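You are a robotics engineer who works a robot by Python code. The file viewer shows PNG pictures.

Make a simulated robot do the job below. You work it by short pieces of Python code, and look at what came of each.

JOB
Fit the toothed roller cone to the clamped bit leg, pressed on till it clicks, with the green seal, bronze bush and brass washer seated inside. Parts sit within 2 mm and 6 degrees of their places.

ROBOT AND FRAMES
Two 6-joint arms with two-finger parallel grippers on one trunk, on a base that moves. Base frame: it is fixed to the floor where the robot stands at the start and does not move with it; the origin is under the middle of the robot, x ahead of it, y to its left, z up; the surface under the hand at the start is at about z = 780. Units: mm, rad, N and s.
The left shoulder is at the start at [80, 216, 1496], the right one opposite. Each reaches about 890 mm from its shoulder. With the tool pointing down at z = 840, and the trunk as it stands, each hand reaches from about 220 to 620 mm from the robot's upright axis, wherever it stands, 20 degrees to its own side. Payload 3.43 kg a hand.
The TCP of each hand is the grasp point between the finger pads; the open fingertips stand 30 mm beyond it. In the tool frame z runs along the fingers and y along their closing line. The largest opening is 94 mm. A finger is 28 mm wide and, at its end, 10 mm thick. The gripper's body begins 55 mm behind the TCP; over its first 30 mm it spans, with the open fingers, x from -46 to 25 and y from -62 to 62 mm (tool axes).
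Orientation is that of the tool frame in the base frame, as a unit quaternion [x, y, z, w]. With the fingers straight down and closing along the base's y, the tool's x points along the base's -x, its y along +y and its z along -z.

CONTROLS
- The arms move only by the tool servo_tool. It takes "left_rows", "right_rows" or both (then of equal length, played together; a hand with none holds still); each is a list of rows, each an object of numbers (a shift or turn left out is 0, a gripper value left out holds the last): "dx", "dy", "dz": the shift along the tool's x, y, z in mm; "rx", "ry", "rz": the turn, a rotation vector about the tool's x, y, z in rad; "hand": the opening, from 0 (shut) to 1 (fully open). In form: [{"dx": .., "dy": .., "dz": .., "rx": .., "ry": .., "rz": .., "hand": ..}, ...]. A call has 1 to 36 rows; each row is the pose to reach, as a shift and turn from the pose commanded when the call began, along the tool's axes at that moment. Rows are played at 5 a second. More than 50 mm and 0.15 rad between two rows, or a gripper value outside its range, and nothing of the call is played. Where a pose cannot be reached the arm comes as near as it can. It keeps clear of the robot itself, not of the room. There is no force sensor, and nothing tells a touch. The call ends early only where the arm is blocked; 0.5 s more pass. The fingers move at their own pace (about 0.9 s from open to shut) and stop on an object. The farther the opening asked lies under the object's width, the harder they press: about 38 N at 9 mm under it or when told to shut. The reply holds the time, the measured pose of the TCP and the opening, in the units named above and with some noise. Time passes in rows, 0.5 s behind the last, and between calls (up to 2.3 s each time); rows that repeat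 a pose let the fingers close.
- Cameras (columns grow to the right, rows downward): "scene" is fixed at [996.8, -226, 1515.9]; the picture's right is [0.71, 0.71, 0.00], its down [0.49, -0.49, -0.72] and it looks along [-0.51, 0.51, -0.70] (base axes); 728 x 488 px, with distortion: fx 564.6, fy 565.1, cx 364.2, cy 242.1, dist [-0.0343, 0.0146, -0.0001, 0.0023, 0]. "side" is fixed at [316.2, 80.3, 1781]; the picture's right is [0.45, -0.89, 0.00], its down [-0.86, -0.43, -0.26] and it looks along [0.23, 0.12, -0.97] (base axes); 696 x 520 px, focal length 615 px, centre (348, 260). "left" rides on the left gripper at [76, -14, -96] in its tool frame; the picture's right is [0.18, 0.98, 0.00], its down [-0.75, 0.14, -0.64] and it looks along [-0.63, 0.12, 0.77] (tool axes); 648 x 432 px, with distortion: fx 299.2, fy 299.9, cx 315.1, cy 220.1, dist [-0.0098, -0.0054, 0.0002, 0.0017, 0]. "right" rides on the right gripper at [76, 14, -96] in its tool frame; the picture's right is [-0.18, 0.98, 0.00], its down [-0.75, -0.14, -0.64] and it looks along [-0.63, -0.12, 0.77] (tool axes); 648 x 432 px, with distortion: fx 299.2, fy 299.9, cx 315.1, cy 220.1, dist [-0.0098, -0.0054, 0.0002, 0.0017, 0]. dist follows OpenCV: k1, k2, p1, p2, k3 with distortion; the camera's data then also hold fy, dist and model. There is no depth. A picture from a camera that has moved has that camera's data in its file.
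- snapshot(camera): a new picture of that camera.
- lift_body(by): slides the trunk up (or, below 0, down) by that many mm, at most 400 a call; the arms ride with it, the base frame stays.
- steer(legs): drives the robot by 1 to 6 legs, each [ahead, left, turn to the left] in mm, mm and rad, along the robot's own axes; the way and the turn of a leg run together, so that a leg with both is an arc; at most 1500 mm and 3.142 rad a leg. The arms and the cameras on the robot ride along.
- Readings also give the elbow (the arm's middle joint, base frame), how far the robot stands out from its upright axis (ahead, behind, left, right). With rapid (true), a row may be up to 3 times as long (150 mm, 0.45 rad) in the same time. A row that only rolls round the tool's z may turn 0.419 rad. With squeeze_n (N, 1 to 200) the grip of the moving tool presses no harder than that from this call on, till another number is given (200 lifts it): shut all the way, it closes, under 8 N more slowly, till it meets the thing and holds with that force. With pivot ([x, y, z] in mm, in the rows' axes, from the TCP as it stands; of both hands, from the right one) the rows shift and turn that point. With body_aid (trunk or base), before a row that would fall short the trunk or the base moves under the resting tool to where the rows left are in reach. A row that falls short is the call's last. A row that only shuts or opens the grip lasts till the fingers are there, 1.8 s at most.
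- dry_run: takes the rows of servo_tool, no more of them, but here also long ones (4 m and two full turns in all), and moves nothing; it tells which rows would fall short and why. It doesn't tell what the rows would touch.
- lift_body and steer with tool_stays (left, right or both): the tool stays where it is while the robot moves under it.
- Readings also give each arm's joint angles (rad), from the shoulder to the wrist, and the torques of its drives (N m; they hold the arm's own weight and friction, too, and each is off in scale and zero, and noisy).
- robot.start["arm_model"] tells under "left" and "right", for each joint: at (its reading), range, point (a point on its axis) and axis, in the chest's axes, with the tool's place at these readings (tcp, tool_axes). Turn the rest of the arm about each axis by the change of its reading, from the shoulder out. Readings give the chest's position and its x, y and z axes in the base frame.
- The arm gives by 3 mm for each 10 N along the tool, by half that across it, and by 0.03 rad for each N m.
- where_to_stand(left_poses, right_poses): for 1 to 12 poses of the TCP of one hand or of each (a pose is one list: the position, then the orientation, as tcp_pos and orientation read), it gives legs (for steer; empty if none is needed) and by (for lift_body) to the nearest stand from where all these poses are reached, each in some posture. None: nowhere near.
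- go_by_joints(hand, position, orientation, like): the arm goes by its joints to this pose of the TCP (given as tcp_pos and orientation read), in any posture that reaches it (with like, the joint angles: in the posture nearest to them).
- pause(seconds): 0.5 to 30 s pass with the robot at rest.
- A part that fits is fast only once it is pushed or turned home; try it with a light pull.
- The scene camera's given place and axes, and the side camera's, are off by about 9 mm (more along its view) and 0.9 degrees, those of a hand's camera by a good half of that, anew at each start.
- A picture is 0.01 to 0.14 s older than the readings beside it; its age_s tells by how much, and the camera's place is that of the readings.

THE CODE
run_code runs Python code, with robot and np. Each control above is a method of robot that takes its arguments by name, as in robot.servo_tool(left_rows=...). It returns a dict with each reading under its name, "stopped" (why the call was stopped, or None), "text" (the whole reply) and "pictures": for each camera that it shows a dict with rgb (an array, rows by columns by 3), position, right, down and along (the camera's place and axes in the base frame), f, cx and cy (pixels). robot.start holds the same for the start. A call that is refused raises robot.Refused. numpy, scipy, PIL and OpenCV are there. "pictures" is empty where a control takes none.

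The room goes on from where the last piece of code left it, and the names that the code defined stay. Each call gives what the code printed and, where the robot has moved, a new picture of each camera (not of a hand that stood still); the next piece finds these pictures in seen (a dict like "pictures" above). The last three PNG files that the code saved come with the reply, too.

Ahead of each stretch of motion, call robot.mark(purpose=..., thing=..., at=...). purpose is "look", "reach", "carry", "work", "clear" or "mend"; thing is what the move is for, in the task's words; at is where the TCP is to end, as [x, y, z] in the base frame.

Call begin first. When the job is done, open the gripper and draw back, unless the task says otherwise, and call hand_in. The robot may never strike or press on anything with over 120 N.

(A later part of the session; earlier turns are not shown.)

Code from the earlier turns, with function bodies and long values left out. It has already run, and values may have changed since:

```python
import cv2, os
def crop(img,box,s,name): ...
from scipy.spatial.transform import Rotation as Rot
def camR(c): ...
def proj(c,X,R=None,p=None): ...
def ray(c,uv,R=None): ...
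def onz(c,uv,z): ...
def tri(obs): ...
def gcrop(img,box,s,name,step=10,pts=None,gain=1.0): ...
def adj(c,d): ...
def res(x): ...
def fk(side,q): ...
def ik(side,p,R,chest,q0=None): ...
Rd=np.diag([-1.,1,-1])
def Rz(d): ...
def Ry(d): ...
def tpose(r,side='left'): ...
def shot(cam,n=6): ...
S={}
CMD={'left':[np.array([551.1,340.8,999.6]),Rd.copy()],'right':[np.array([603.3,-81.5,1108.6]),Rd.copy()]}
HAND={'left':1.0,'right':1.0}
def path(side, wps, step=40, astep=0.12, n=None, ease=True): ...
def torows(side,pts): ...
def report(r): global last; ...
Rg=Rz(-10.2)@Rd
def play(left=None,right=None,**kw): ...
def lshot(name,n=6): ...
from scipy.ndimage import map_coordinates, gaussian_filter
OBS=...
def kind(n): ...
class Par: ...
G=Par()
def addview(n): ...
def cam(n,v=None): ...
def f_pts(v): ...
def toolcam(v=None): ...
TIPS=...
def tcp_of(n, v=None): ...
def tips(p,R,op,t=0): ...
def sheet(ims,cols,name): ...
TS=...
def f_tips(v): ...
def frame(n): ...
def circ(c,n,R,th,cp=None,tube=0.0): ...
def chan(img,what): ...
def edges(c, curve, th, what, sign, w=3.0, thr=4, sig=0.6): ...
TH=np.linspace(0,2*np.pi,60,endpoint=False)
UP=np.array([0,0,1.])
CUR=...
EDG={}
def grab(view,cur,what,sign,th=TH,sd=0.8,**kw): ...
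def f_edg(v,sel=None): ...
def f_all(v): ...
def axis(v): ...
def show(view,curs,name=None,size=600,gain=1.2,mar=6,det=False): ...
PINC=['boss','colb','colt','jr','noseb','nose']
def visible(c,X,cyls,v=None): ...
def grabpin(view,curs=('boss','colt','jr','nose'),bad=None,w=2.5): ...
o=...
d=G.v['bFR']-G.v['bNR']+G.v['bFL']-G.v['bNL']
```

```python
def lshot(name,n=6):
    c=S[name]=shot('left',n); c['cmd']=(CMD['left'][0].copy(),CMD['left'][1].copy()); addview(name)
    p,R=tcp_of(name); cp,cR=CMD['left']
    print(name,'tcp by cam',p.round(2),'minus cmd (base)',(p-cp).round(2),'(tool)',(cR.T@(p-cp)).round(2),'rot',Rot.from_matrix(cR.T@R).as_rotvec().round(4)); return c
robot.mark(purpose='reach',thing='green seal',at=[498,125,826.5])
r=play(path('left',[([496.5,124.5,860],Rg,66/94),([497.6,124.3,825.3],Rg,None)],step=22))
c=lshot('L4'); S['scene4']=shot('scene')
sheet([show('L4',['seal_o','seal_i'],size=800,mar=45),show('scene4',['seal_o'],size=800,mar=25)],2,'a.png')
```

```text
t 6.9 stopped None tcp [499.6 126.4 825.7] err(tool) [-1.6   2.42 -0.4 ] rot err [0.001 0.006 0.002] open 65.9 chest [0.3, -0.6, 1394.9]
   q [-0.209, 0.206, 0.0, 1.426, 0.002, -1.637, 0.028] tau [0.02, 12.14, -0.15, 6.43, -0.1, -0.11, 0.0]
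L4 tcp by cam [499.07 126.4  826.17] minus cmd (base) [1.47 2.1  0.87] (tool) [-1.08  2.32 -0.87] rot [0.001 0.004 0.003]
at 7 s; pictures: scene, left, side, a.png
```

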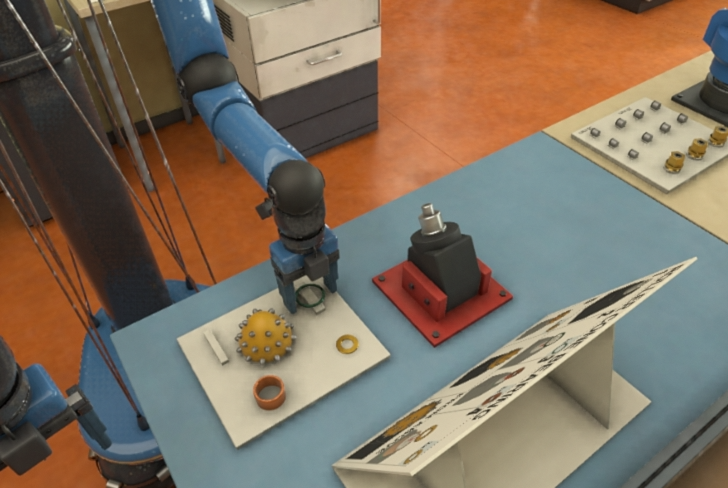

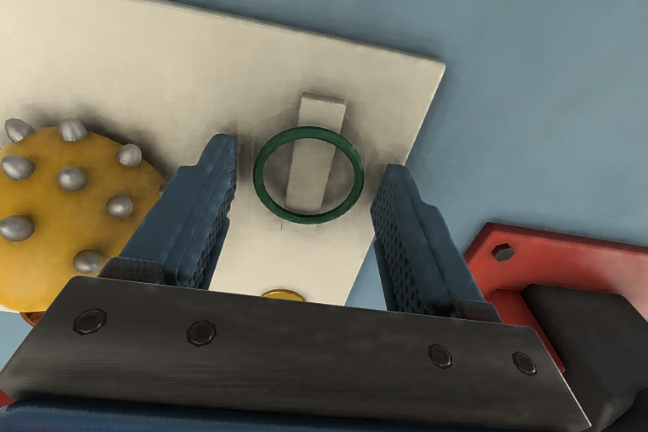

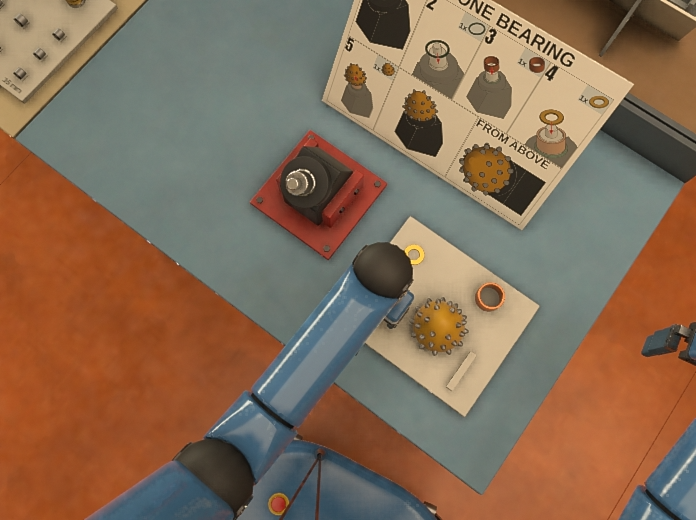

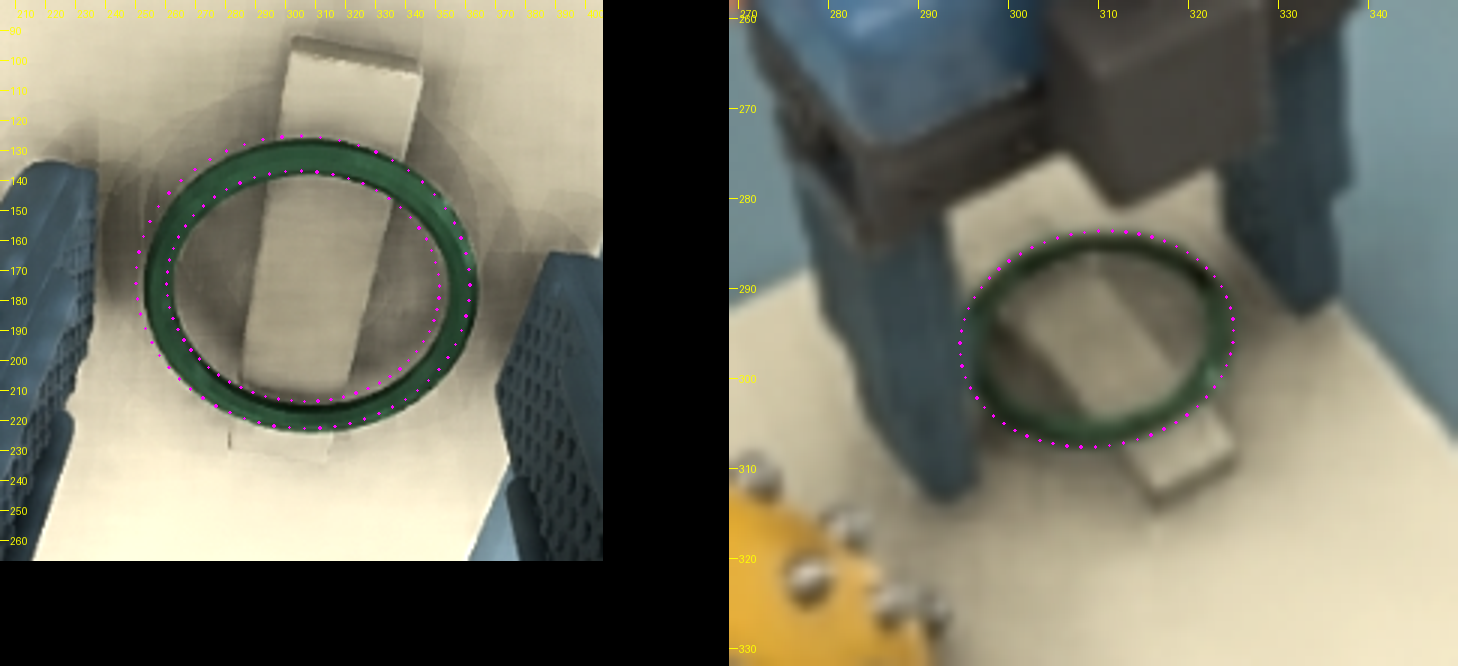

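```python
def addview(n):
    if kind(n)=='left' and 'e_'+n not in G.v: G.add('e_'+n,np.zeros(6),[.7,.7,.7,.0015,.0015,.0015])
for k in G.prior:
    if k.startswith('e_'): G.prior[k]=(np.zeros(6),np.array([.7,.7,.7,.0015,.0015,.0015]))
gcrop(S['L4']['rgb'],(400,40,540,280),5,'a.png')
grab('L4','seal_o','red',1,w=5); grab('L4','seal_i','red',-1,w=5)
TS.append(('scene4','L4',66,(324.2,283.0),(332.6,293.2),(296.7,311.6)))
o=G.solve(f_all,keys=['e_L4'])
grab('L4','seal_o','red',1,w=2); grab('L4','seal_i','red',-1,w=2)
o=G.solve(f_all)
def intool(n,X): p,R=tcp_of(n); return (X-p)@R
print(G.v['e_L4'],G.v['m_left'],G.v['seal'],G.v['sealR'],intool('L4',G.v['seal']),tcp_of('L4')[0],f_tips(G.v)[-6:])
print(proj(cam('L4'),[G.v['tNL'],G.v['bNR']]))
```

```text
[-0.635 -0.115  0.347  0.    -0.     0.   ] [ 2.216 -1.775  6.556 -0.004  0.003 -0.004] [498.273 125.427 800.564] [22.884  2.282] [ 0.742 -0.424 25.262] [499.191 125.722 825.821] [-1.072  0.859 -0.885  0.569  0.513  0.461]
[[447.372  65.667]
 [504.558 254.056]]
at 7 s; pictures: a.png
```

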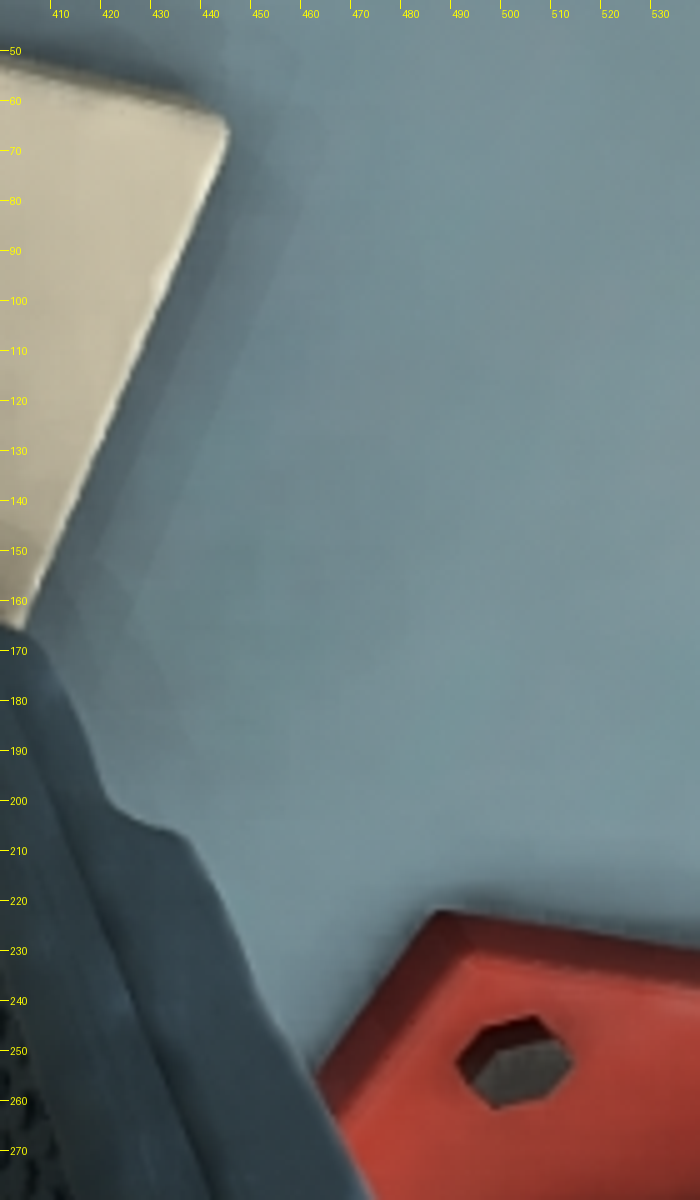

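```python
OBS['L4']=dict(tNL=(446.3,65.3),bNR=(504.2,254.8))
o=G.solve(f_all); print(intool('L4',G.v['seal']),G.v['m_left'],G.v['tFL'])
p,R=CMD['left']; p2=p+np.array([-.4,-.2,1.1])
r=play([(p2,R,HAND['left']),(p2,R,0.0)],squeeze_n=15)
c=lshot('L5')
sheet([show('L5',['seal_o','seal_i'],size=1000,mar=45)],1,'a.png')
```

```text
[ 0.672 -0.436 25.356] [ 2.16  -1.678  6.519 -0.003  0.003 -0.004] [667.296 140.332 789.517]
t 8.4 stopped None tcp [498.6 126.6 826.5] err(tool) [-0.94  2.71 -0.1 ] rot err [0.001 0.006 0.002] open 49.6 chest [0.0, -0.7, 1394.9]
   q [-0.208, 0.206, 0.0, 1.429, 0.002, -1.641, 0.026] tau [0.46, 13.28, -0.07, 5.91, -0.12, -0.06, -0.01]
L5 tcp by cam [498.37 127.31 827.45] minus cmd (base) [1.17 3.21 1.05] (tool) [-0.58  3.36 -1.05] rot [0.001 0.003 0.001]
at 8 s; pictures: scene, left, side, a.png
```

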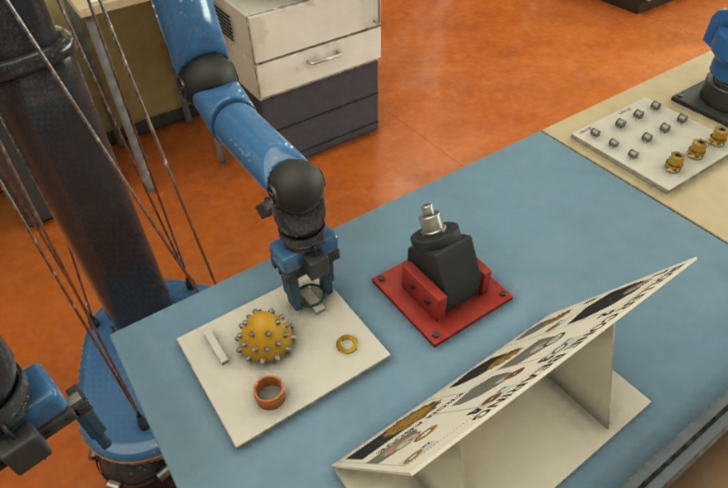

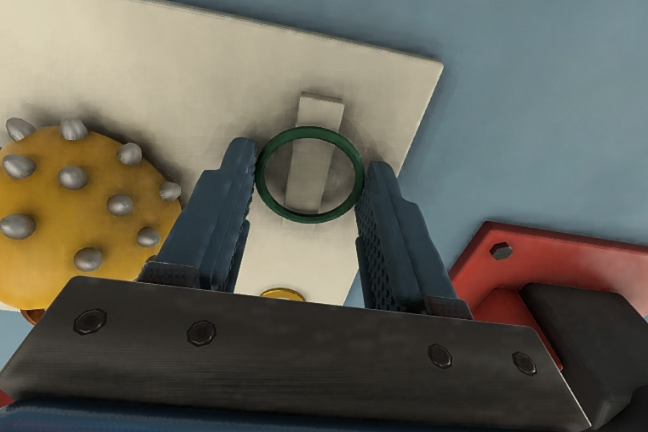

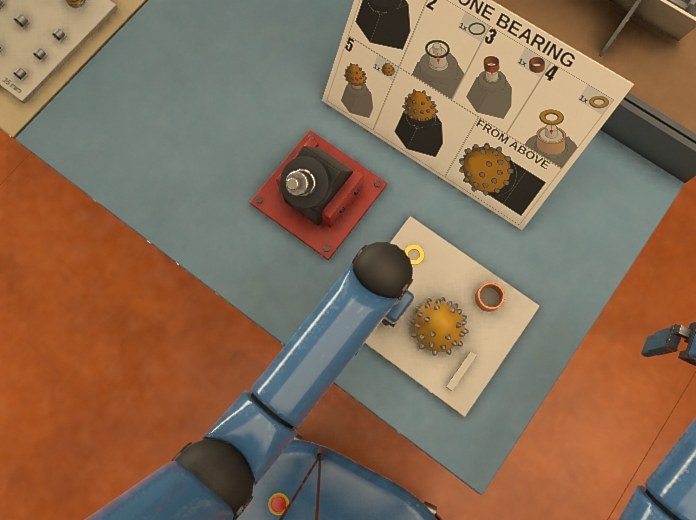

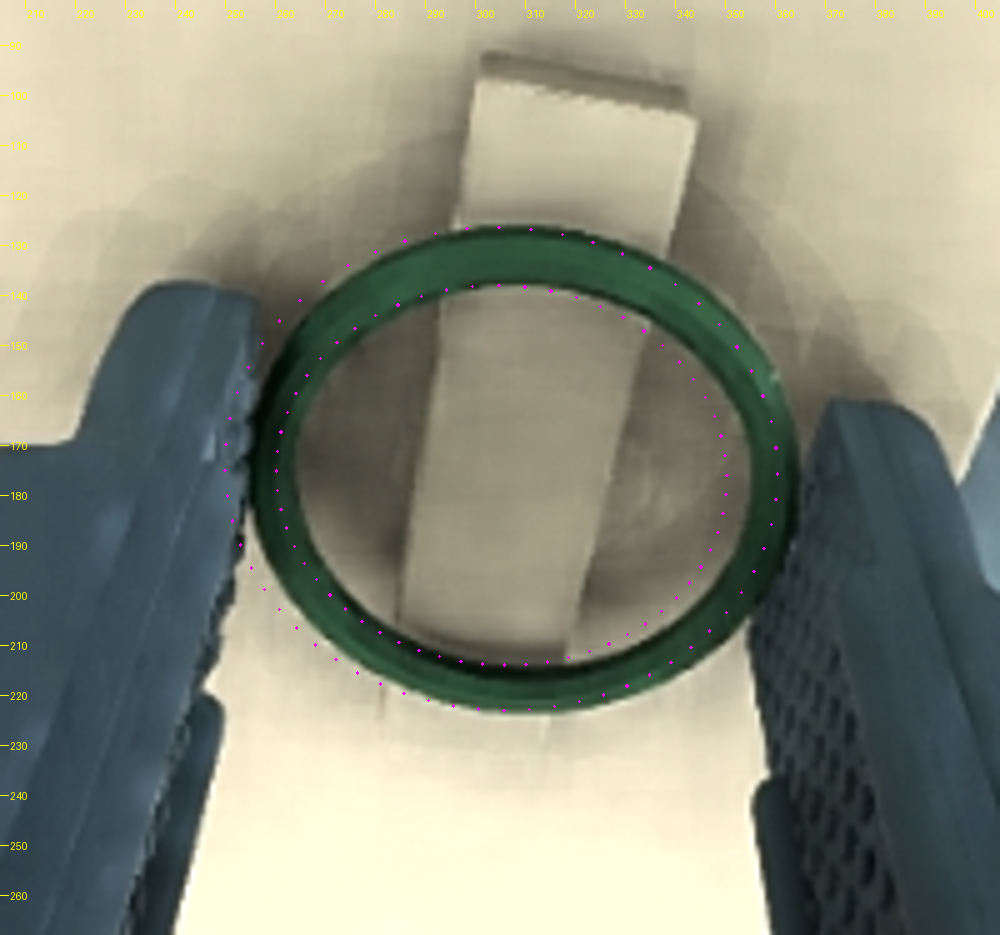

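```python
def Rax(v=None):
    v=G.v if v is None else v; return Rz(v['ax'][1])@Ry(-v['ax'][0])@Rd
def blend(Ra,Rb,f): return Ra@Rot.from_rotvec(f*Rot.from_matrix(Ra.T@Rb).as_rotvec()).as_matrix()
def onax(h): return G.v['boss']+axis(G.v)*h
def clear(pts,rad=26,zt=30):
    # lowest height over the boss plane of the tips' disc while within 75 mm of the axis
    a=axis(G.v); out=[]
    for p,R,h in pts:
        X=p+np.c_[rad*np.cos(TH),(rad+12)*np.sin(TH),np.full(60,zt)]@R.T-G.v['boss']; hh=X@a; rr=np.linalg.norm(X-np.outer(hh,a),axis=1)
        out.append((round(float(rr.min())),round(float(hh.min()))))
    return out
Rp=Rax(); p0,R0=CMD['left']
L=path('left',[(p0+[0,0,45],R0,None),([520,205,960],blend(R0,Rp,.6),None),(onax(86),Rp,None)],step=36)
print(len(L),clear(L))
robot.mark(purpose='carry',thing='green seal',at=onax(30).tolist())
r=play(L); c=lshot('L6'); S['scene6']=shot('scene')
show('L6',PINC,'a.png',size=1100,mar=25)
```

```text
11 [(189, -45), (183, -26), (174, -6), (152, 18), (121, 40), (89, 54), (61, 58), (33, 59), (6, 59), (16, 58), (26, 56)]
t 11.2 stopped None tcp [566.5 315.  970.5] err(tool) [-1.38  3.41 -1.14] rot err [0.001 0.006 0.004] open 48.0 chest [0.2, -0.6, 1394.9]
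   q [0.295, 0.182, 0.0, 1.836, 0.227, -1.552, -0.429] tau [0.22, 12.48, -0.09, 6.54, 0.08, 0.36, 0.13]
L6 tcp by cam [564.83 314.73 970.59] minus cmd (base) [-0.43  2.97  1.76] (tool) [-0.04  2.85 -2.01] rot [-0.001  0.004  0.001]
at 11 s; pictures: scene, left, side, a.png
```

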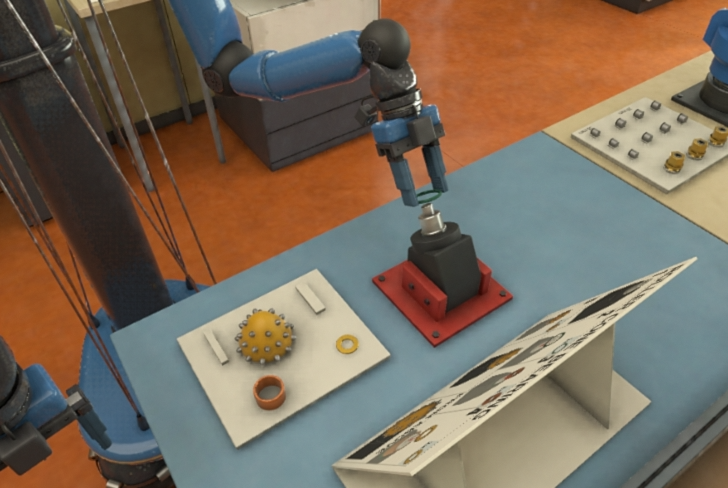

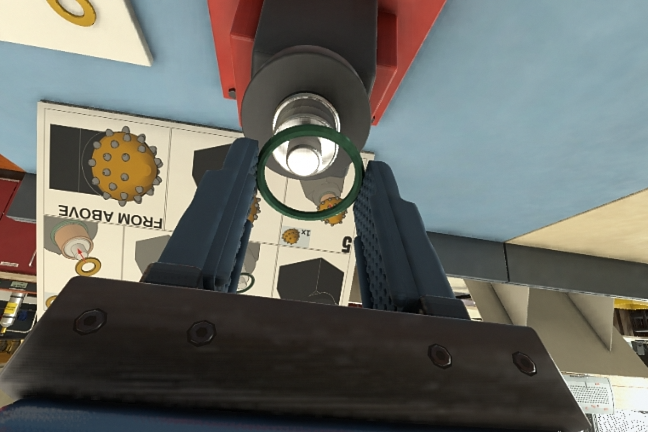

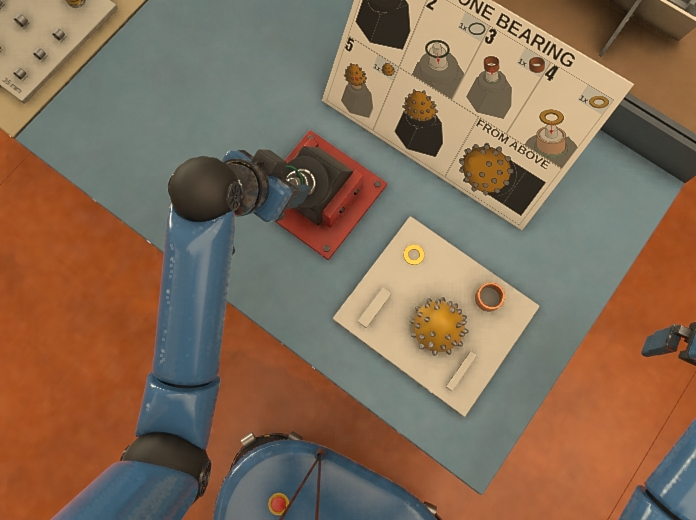

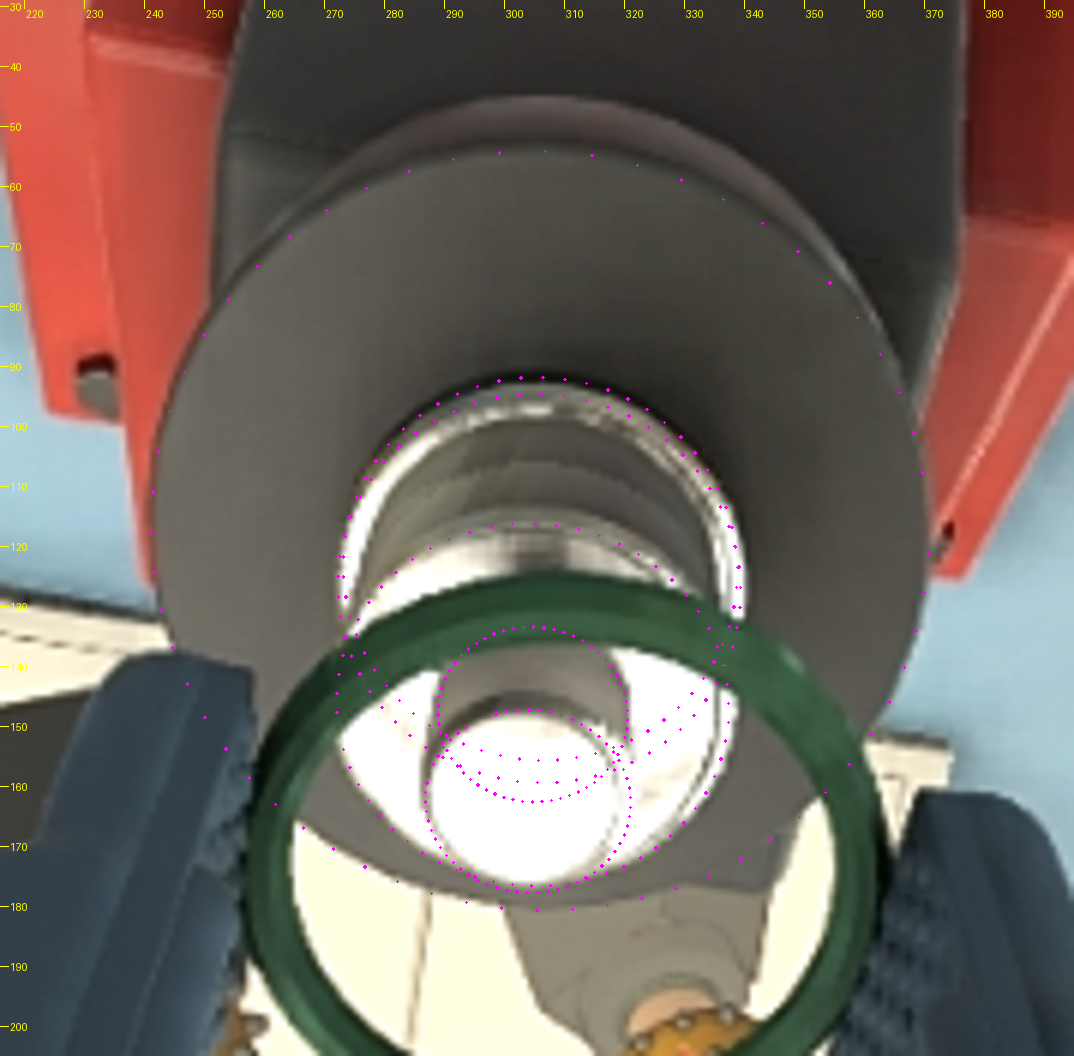

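```python
def hnorm(v,k='held'): return np.array([v[k][3],v[k][4],-1.])/np.linalg.norm([v[k][3],v[k][4],1])
def fit_held(view,curves,x0,prior_sd=(3,1,3,.1,.1),ws=(5,2.5,1.5),bad=None,name=None,mar=20):
    # curves: list of (R, height along the part's normal, tube, channel, sign, thetas)
    c=toolcam(); c['img']=S[view]['img']; c['rgb']=S[view]['rgb']; H=Par(); H.add('held',x0,prior_sd)
    def cv(v,k,th): n=hnorm(v); return circ(v['held'][:3]+n*k[1],n,k[0],th,c['position'],k[2])
    for w in ws:
        E=[]
        for k in curves:
            th=k[5] if bad is None else k[5][~bad(proj(c,cv(H.v,k,k[5])))]
            E.append(edges(c,lambda t:cv(H.v,k,t),th,k[3],k[4],w=w))
        f=lambda v:np.concatenate([((proj(c,cv(v,k,e[0]))-e[1])*e[2]).sum(1)/0.4 for k,e in zip(curves,E)])
        H.solve(f)
    e=f(H.v)*.4; print('held',H.v['held'].round(3),'sd',H.sd['held'].round(3),'n',len(e),'rms',e.std().round(2))
    if name:
        uv=np.concatenate([proj(c,cv(H.v,k,k[5])) for k in curves]); lo=(uv.min(0)-mar).astype(int); hi=(uv.max(0)+mar).astype(int)
        gcrop(c['rgb'],(lo[0],lo[1],hi[0],hi[1]),max(1,int(1000/(hi-lo).max())),name,pts=uv,gain=1.2)
    return H.v['held']
sR,sr=G.v['sealR']
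SEALC=[(sR,0,sr,'green',-1,TH),(sR,0,-sr,'green',1,TH)]
h5=fit_held('L5',SEALC,[0.7,0,26,0,0]); h6=fit_held('L6',SEALC,[0.7,0,26,0,0],name='b.png')
def inpoly(poly):
    P_=np.array(poly,np.float32); return lambda U:np.array([cv2.pointPolygonTest(P_,(float(a),float(b)),False)>=0 for a,b in U])
def sealband(h):
    c=toolcam(); u0=proj(c,circ(h[:3],[h[3],h[4],-1],sR,np.linspace(0,6.283,300)))
    return lambda U:np.linalg.norm(U[:,None]-u0[None],axis=2).min(1)<9
b6=lambda U:sealband(h6)(U)|((U[:,1]>134)&((U[:,0]<262)|(U[:,0]>356)))
OBS['L6']={}
gcrop(S['L6']['rgb'],(20,0,180,130),7,'c.png',pts=proj(cam('L6'),[G.v['tFL'],G.v['washer']]))
for w in (3,1.5):
    grabpin('L6',('boss','colt','jr'),bad=b6,w=w); G.solve(f_all,keys=['e_L6'])
print(G.v['e_L6'])
show('L6',['boss','colt','jr'],'a.png',size=1000,det=True)
def rel(view,h):
    p,R=tcp_of(view); A=Rax(); X=p+R@h[:3]; n=R@np.array([h[3],h[4],-1.])
    d=(X-G.v['boss'])@A; print('part centre vs pin (tool-like axes x,y, height)',d[0].round(2),d[1].round(2),(-d[2]).round(2),'tilt',(n@A)[:2].round(3)); return d
rel('L6',h6)
```

```text
held [ 0.355  0.114 26.251  0.009 -0.02 ] sd [0.118 0.038 0.206 0.005 0.004] n 103 rms 0.31
held [ 0.729  0.098 27.737 -0.004  0.001] sd [0.12  0.037 0.213 0.005 0.004] n 105 rms 0.31
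[-0.393  0.163  0.492 -0.     0.     0.   ]
part centre vs pin (tool-like axes x,y, height) 0.29 2.7 60.01 tilt [-0.007 -0.   ]
at 11 s; pictures: b.png, c.png, a.png
```

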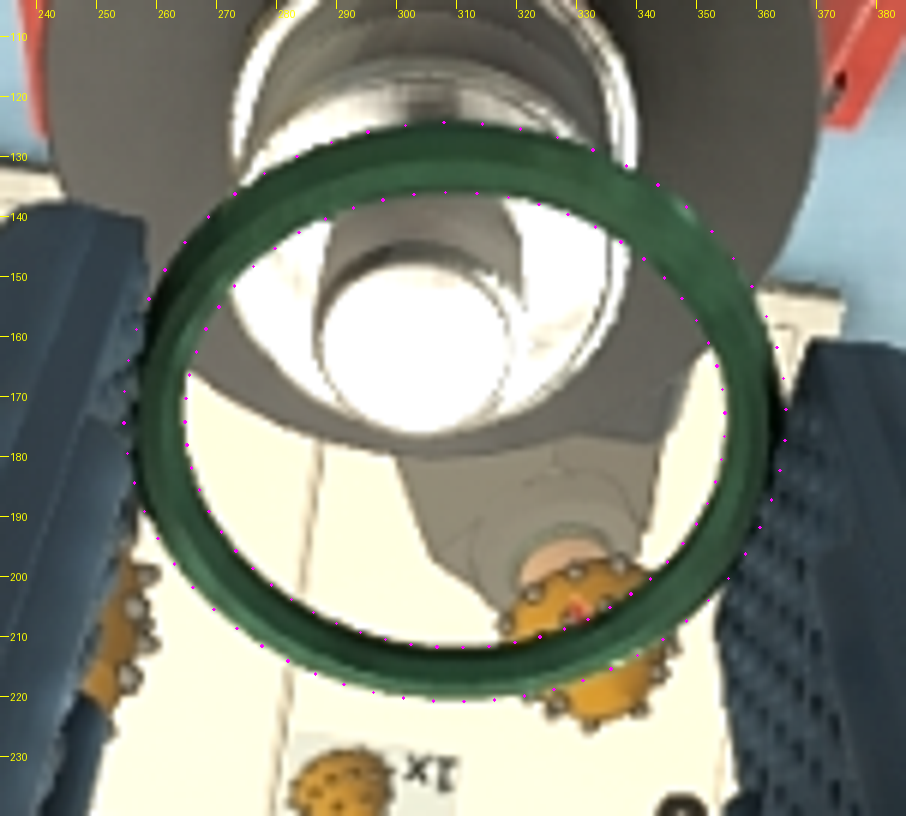

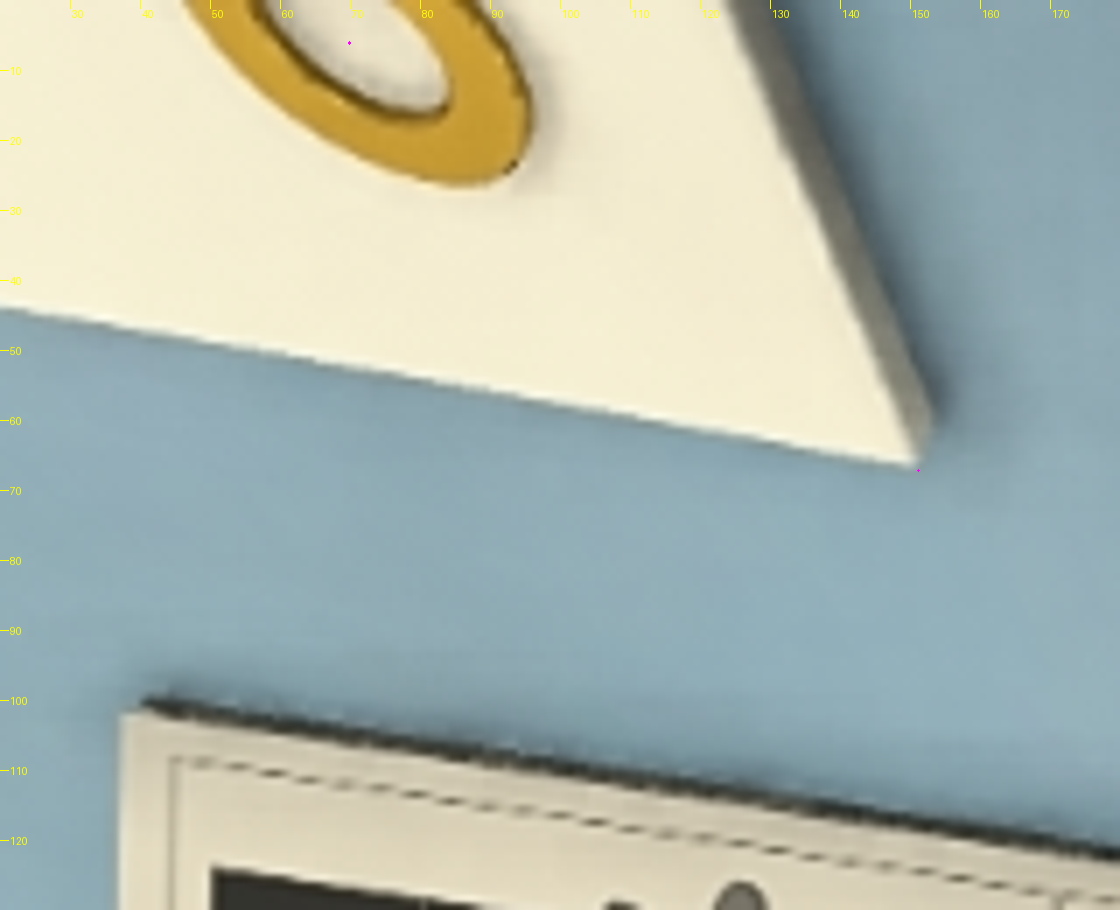

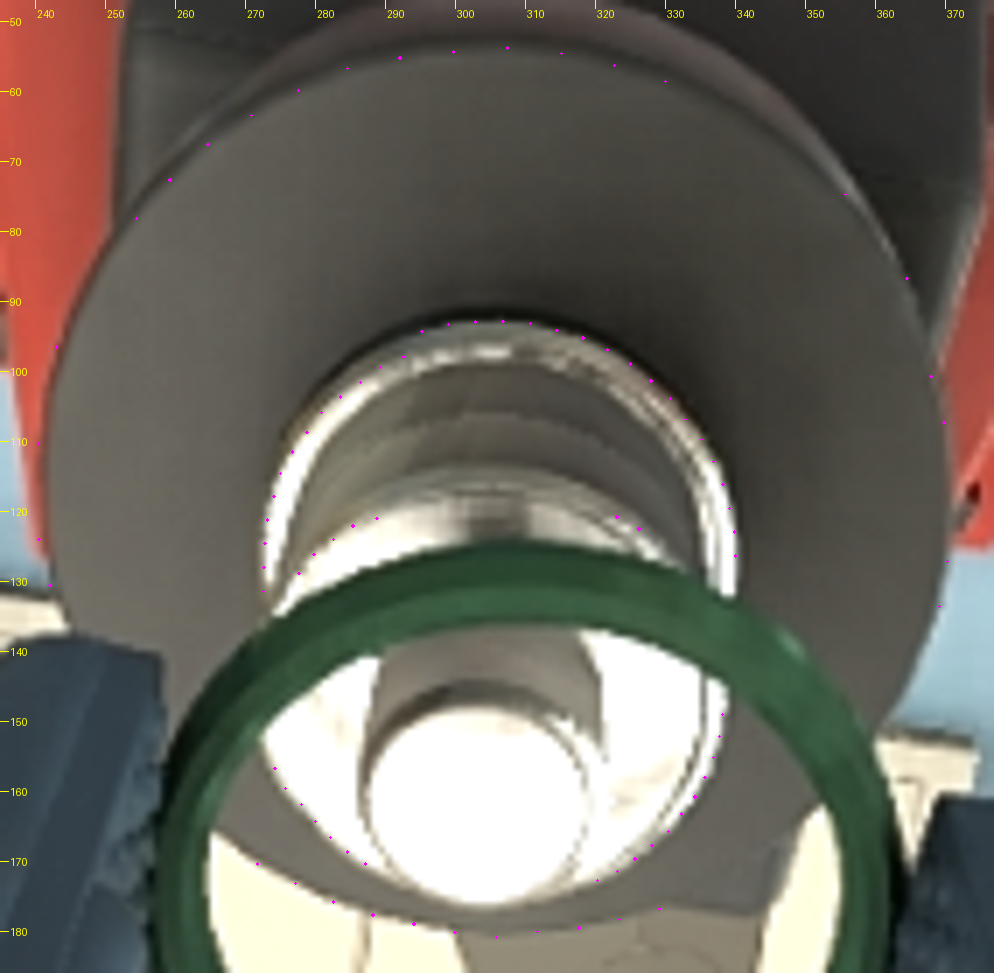

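```python
S['L6b']=shot('left'); print(np.abs(S['L6b']['img']/S['L6b']['img'].mean()-S['L6']['img']/S['L6']['img'].mean())[110:230,250:370].mean()); h=fit_held('L6b',SEALC,h6)
p0,R0=CMD['left']; A=Rax()
def off(p,x=0,y=0,down=0): return p+Rax()@np.array([x,y,down])
L=path('left',[(off(p0,-.3,-2.7,14),R0,None),(off(p0,-.3,-2.7,49),R0,None)],step=14)
r=play(L); c=lshot('L7')
h7=fit_held('L7',SEALC,h6,name='b.png')
show('L7',PINC,'a.png',size=1100,mar=15)
```

```text
0.004849227
held [ 0.746  0.076 27.707 -0.005  0.   ] sd [0.121 0.037 0.215 0.005 0.004] n 104 rms 0.3
t 12.7 stopped None tcp [590.6 307.  926.2] err(tool) [-0.91  2.6   0.8 ] rot err [0.001 0.006 0.004] open 48.0 chest [0.0, -0.6, 1394.9]
   q [0.26, 0.208, 0.0, 1.66, 0.215, -1.398, -0.431] tau [0.14, 13.02, -0.04, 6.3, 0.1, 0.57, 0.01]
L7 tcp by cam [590.8  308.15 927.04] minus cmd (base) [1.85 3.49 0.59] (tool) [-1.32  3.77  0.07] rot [-0.001  0.004  0.002]
held [ 0.375 -0.061 29.09  -0.006  0.048] sd [0.184 0.091 0.505 0.017 0.018] n 42 rms 0.5
at 13 s; pictures: scene, left, side, b.png, a.png
```

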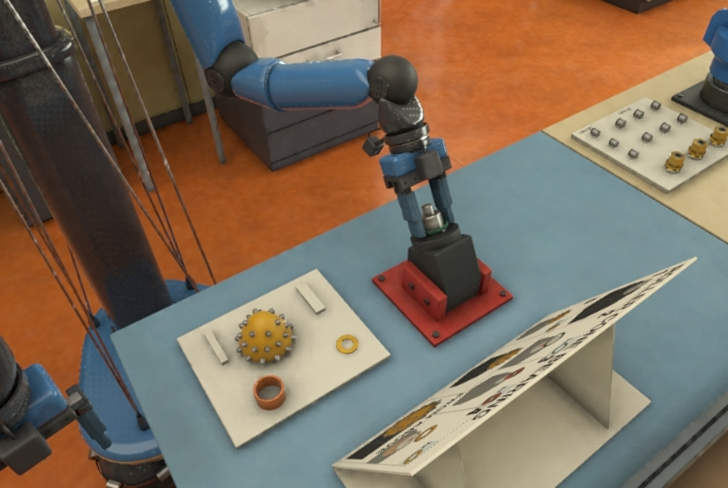

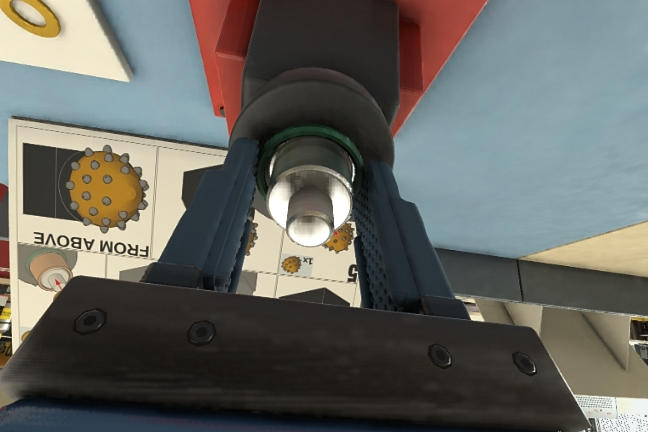

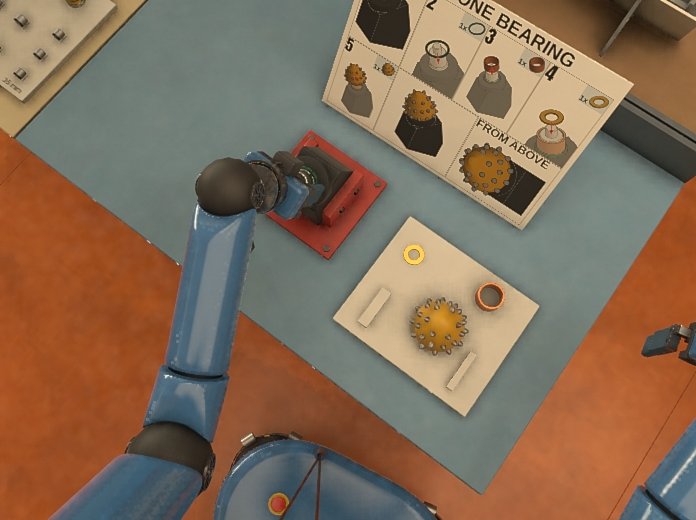

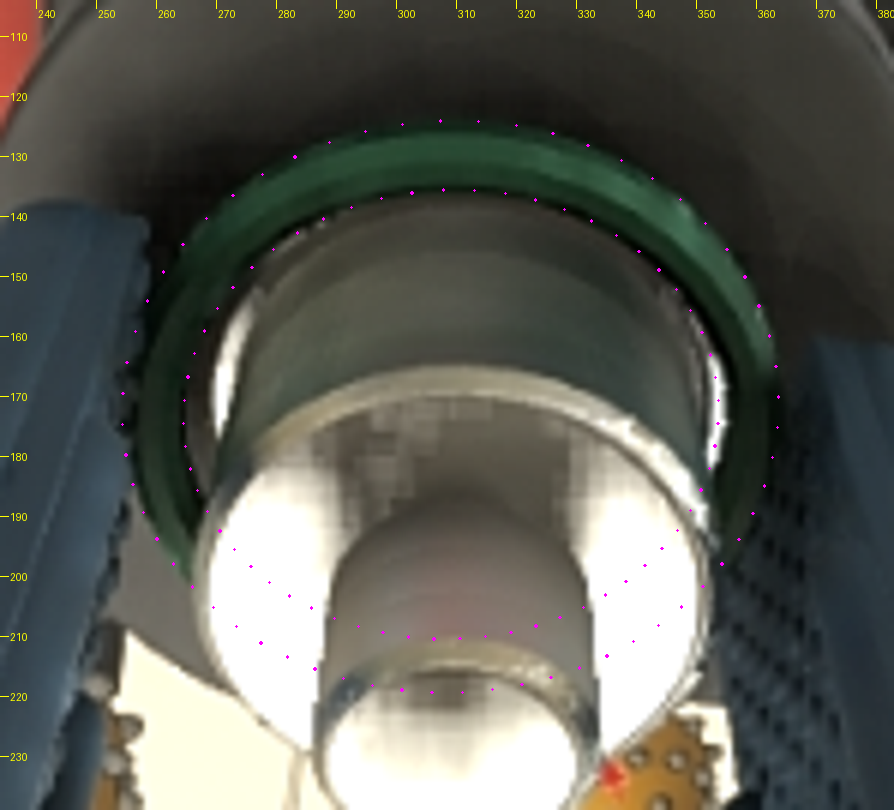

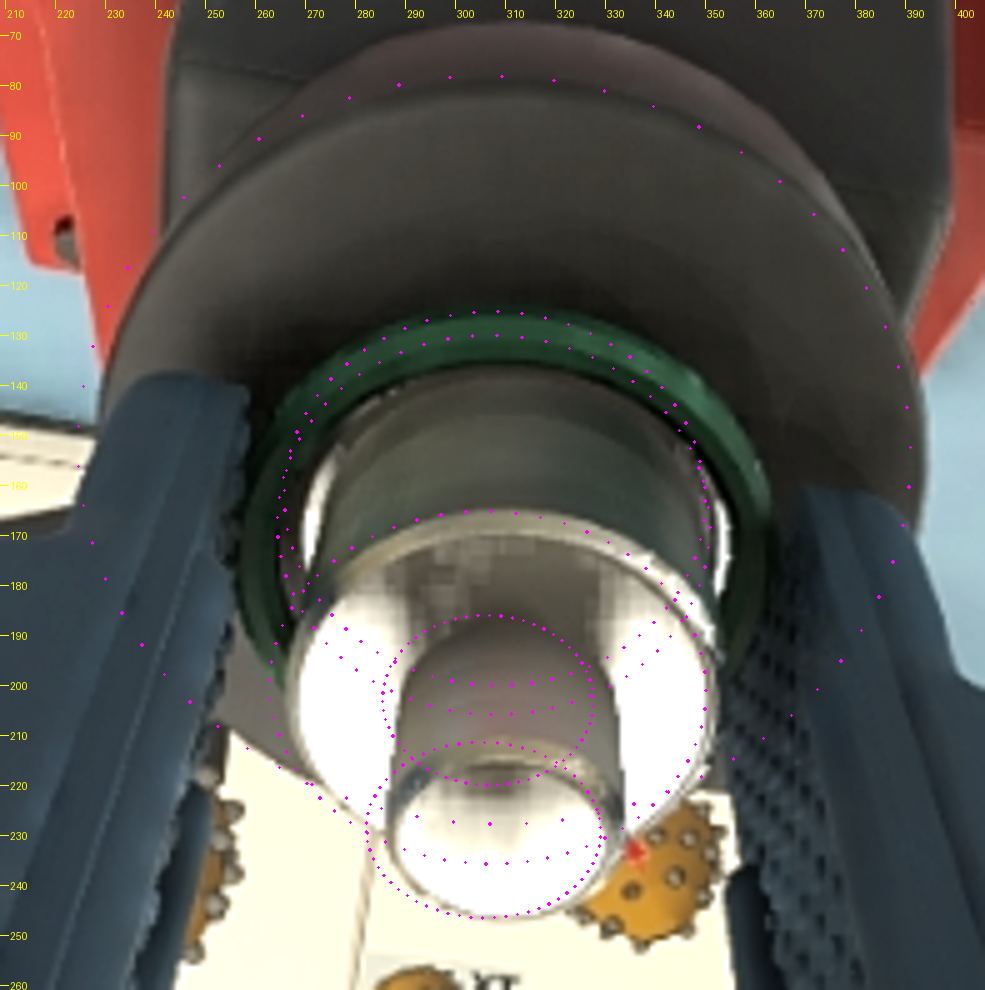

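```python
gcrop(S['L7']['rgb'],(0,0,160,130),6,'c.png',pts=proj(cam('L7'),[G.v['tFL'],G.v['washer']]))
b7=lambda U:sealband(h6)(U)|((U[:,1]>134)&((U[:,0]<262)))|((U[:,1]>157)&(U[:,0]>356)&(U[:,0]<392))
G.v['e_L7'][:]=[-1.6,-.5,0,0,0,0]
OBS['L6']=dict(tFL=(151.2,66.4))
def grabpin2(view,bad,w,parts=('boss','jr','nose')):
    c=cam(view); v=G.v; J=(v['jr'][0]+.7,v['col'][1]+1,v['jr'][1]+1); N=(v['nose'][0]+1,v['jr'][1]+1,v['nose'][1]+1)
    for k in parts:
        X=CUR[k](v,c,TH); ok=visible(c,X,{'boss':[J,N],'colt':[J,N],'jr':[N],'nose':[]}[k])&~bad(proj(c,X))
        if k=='boss': 
            ok&=np.cos(TH)>-0.45     # near rim is rounded and faint
        if ok.sum()>2: grab(view,k,'lum',0 if k in('boss','nose') else -1,th=TH[ok],w=w,thr=6 if k=='boss' else 15,sd=.6)
for w in (3,2,1.5):
    grabpin2('L7',b7,w); G.solve(f_all,keys=['e_L7'])
print(G.v['e_L7']); rel('L7',h6)
sheet([show('L7',['boss','jr','nose'],size=900,det=True),show('L7',PINC,size=900)],2,'a.png')
```

```text
[-1.68   0.223 -0.571 -0.001  0.     0.001]
part centre vs pin (tool-like axes x,y, height) -0.97 -0.44 9.83 tilt [-0.007 -0.   ]
at 13 s; pictures: c.png, a.png
```

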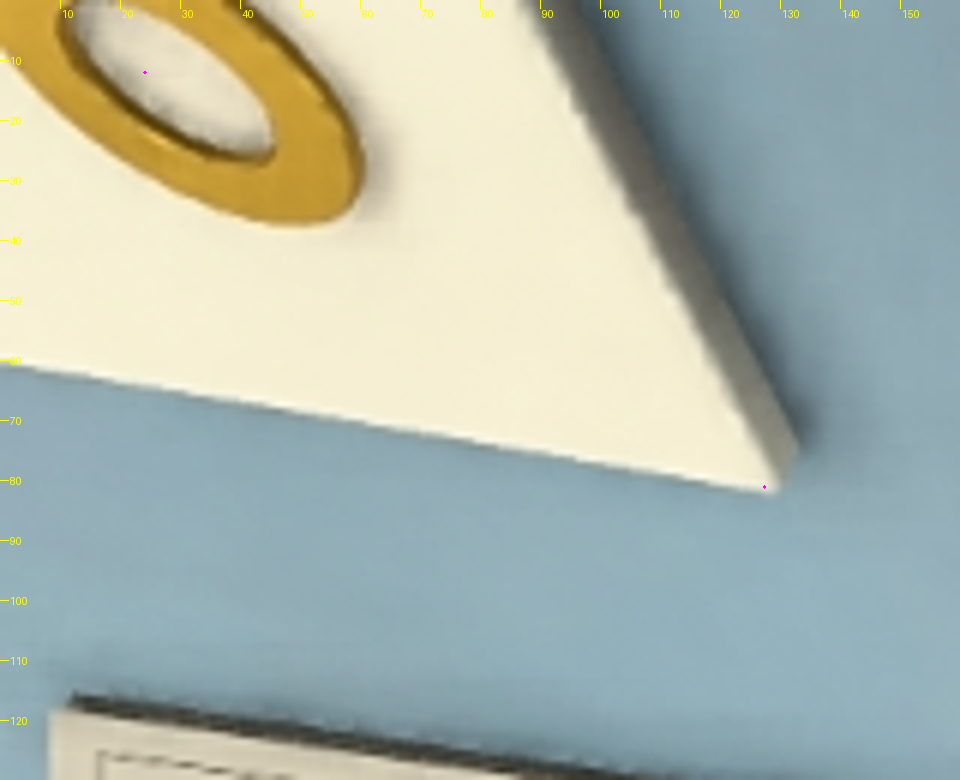

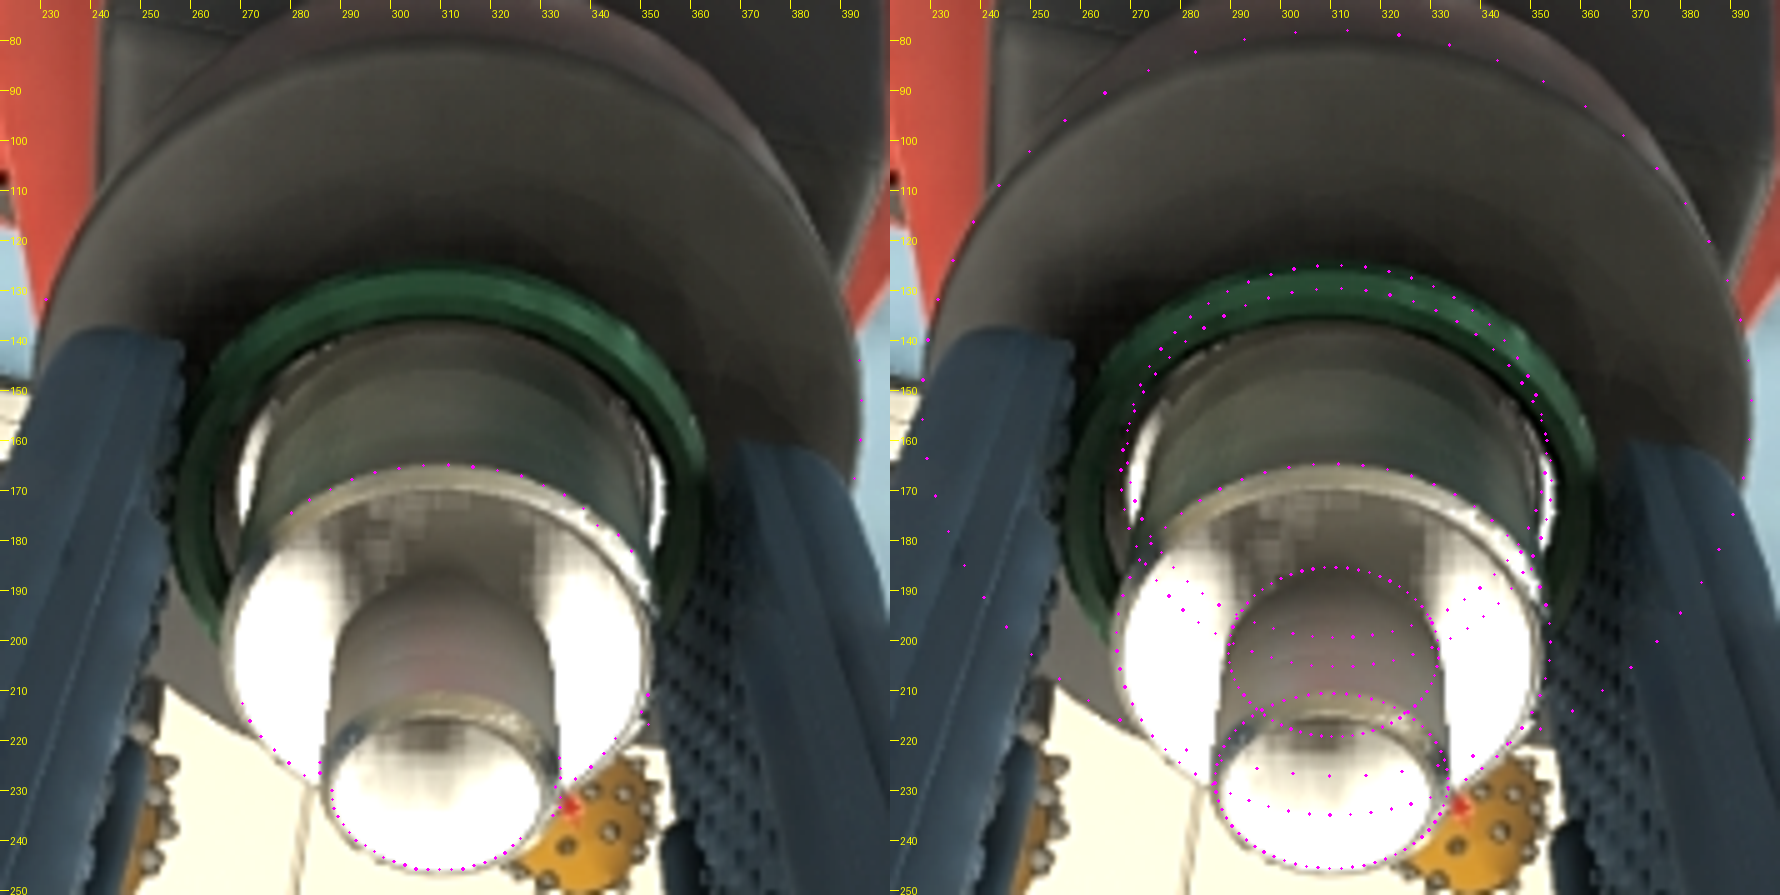

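```python
OBS['L7']=dict(tFL=(129.9,82.2))
o=G.solve(f_all); print(o.cost,G.v['m_left'],G.v['boss'],G.v['ax'],G.v['jr'],G.v['nose'])
h6=fit_held('L6',SEALC,h6); d=rel('L7',h6)
p0,R0=CMD['left']; dx,dy=-d[0]*.9,-d[1]
L=[(off(p0,dx,dy,1.5),R0,None),(off(p0,dx,dy,4),R0,None),(off(p0,dx,dy,6.5),R0,None),(off(p0,dx,dy,-d[2]-2.3+1.2),R0,None)]
robot.mark(purpose='work',thing='green seal',at=onax(30).tolist())
r=play(L); c=lshot('L8'); S['scene8']=shot('scene')
for w in (4,2,1.5):
    grabpin2('L8',b7,w); G.solve(f_all,keys=['e_L8'])
print(G.v['e_L8']); rel('L8',h6)
G.add('seat',[2.28]); CUR['sseat_o']=lambda v,c,th:circ(onax(2.28),axis(v),sR,th,c['position'],sr); CUR['sseat_i']=lambda v,c,th:circ(onax(2.28),axis(v),sR,th,c['position'],-sr); del G.v['seat']
sheet([show('L8',['boss','jr','nose','sseat_o','sseat_i'],size=900,gain=1.6),show('scene8',['boss','sseat_o'],size=900,gain=1.5,mar=12)],2,'a.png')
```

```text
254.96756607654123 [ 2.196 -1.664  6.469 -0.003  0.003 -0.004] [607.367 304.33  893.927] [ 29.749 -10.76 ] [17.515 30.213] [ 8.555 45.931]
held [ 0.786  0.095 27.728 -0.004  0.002] sd [0.12  0.037 0.214 0.005 0.004] n 105 rms 0.31
part centre vs pin (tool-like axes x,y, height) -0.81 -0.42 9.87 tilt [-0.008 -0.002]
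t 13.8 stopped None tcp [593.3 306.4 921.9] err(tool) [-1.91  2.11 -2.86] rot err [-0.001 -0.001 -0.001] open 48.0 chest [-0.8, 0.6, 1395.6]
   q [0.257, 0.211, 0.0, 1.634, 0.216, -1.37, -0.431] tau [-1.51, 12.81, 0.34, 5.71, 0.44, 0.61, -0.04]
L8 tcp by cam [591.57 306.87 921.08] minus cmd (base) [-1.12  2.5   2.61] (tool) [ 0.05  2.25 -3.04] rot [-0.003 -0.003 -0.002]
[ 0.163  1.196  0.332 -0.001 -0.002 -0.002]
part centre vs pin (tool-like axes x,y, height) -0.11 -0.1 4.35 tilt [ 0.001 -0.002]
at 14 s; pictures: scene, left, side, a.png
```

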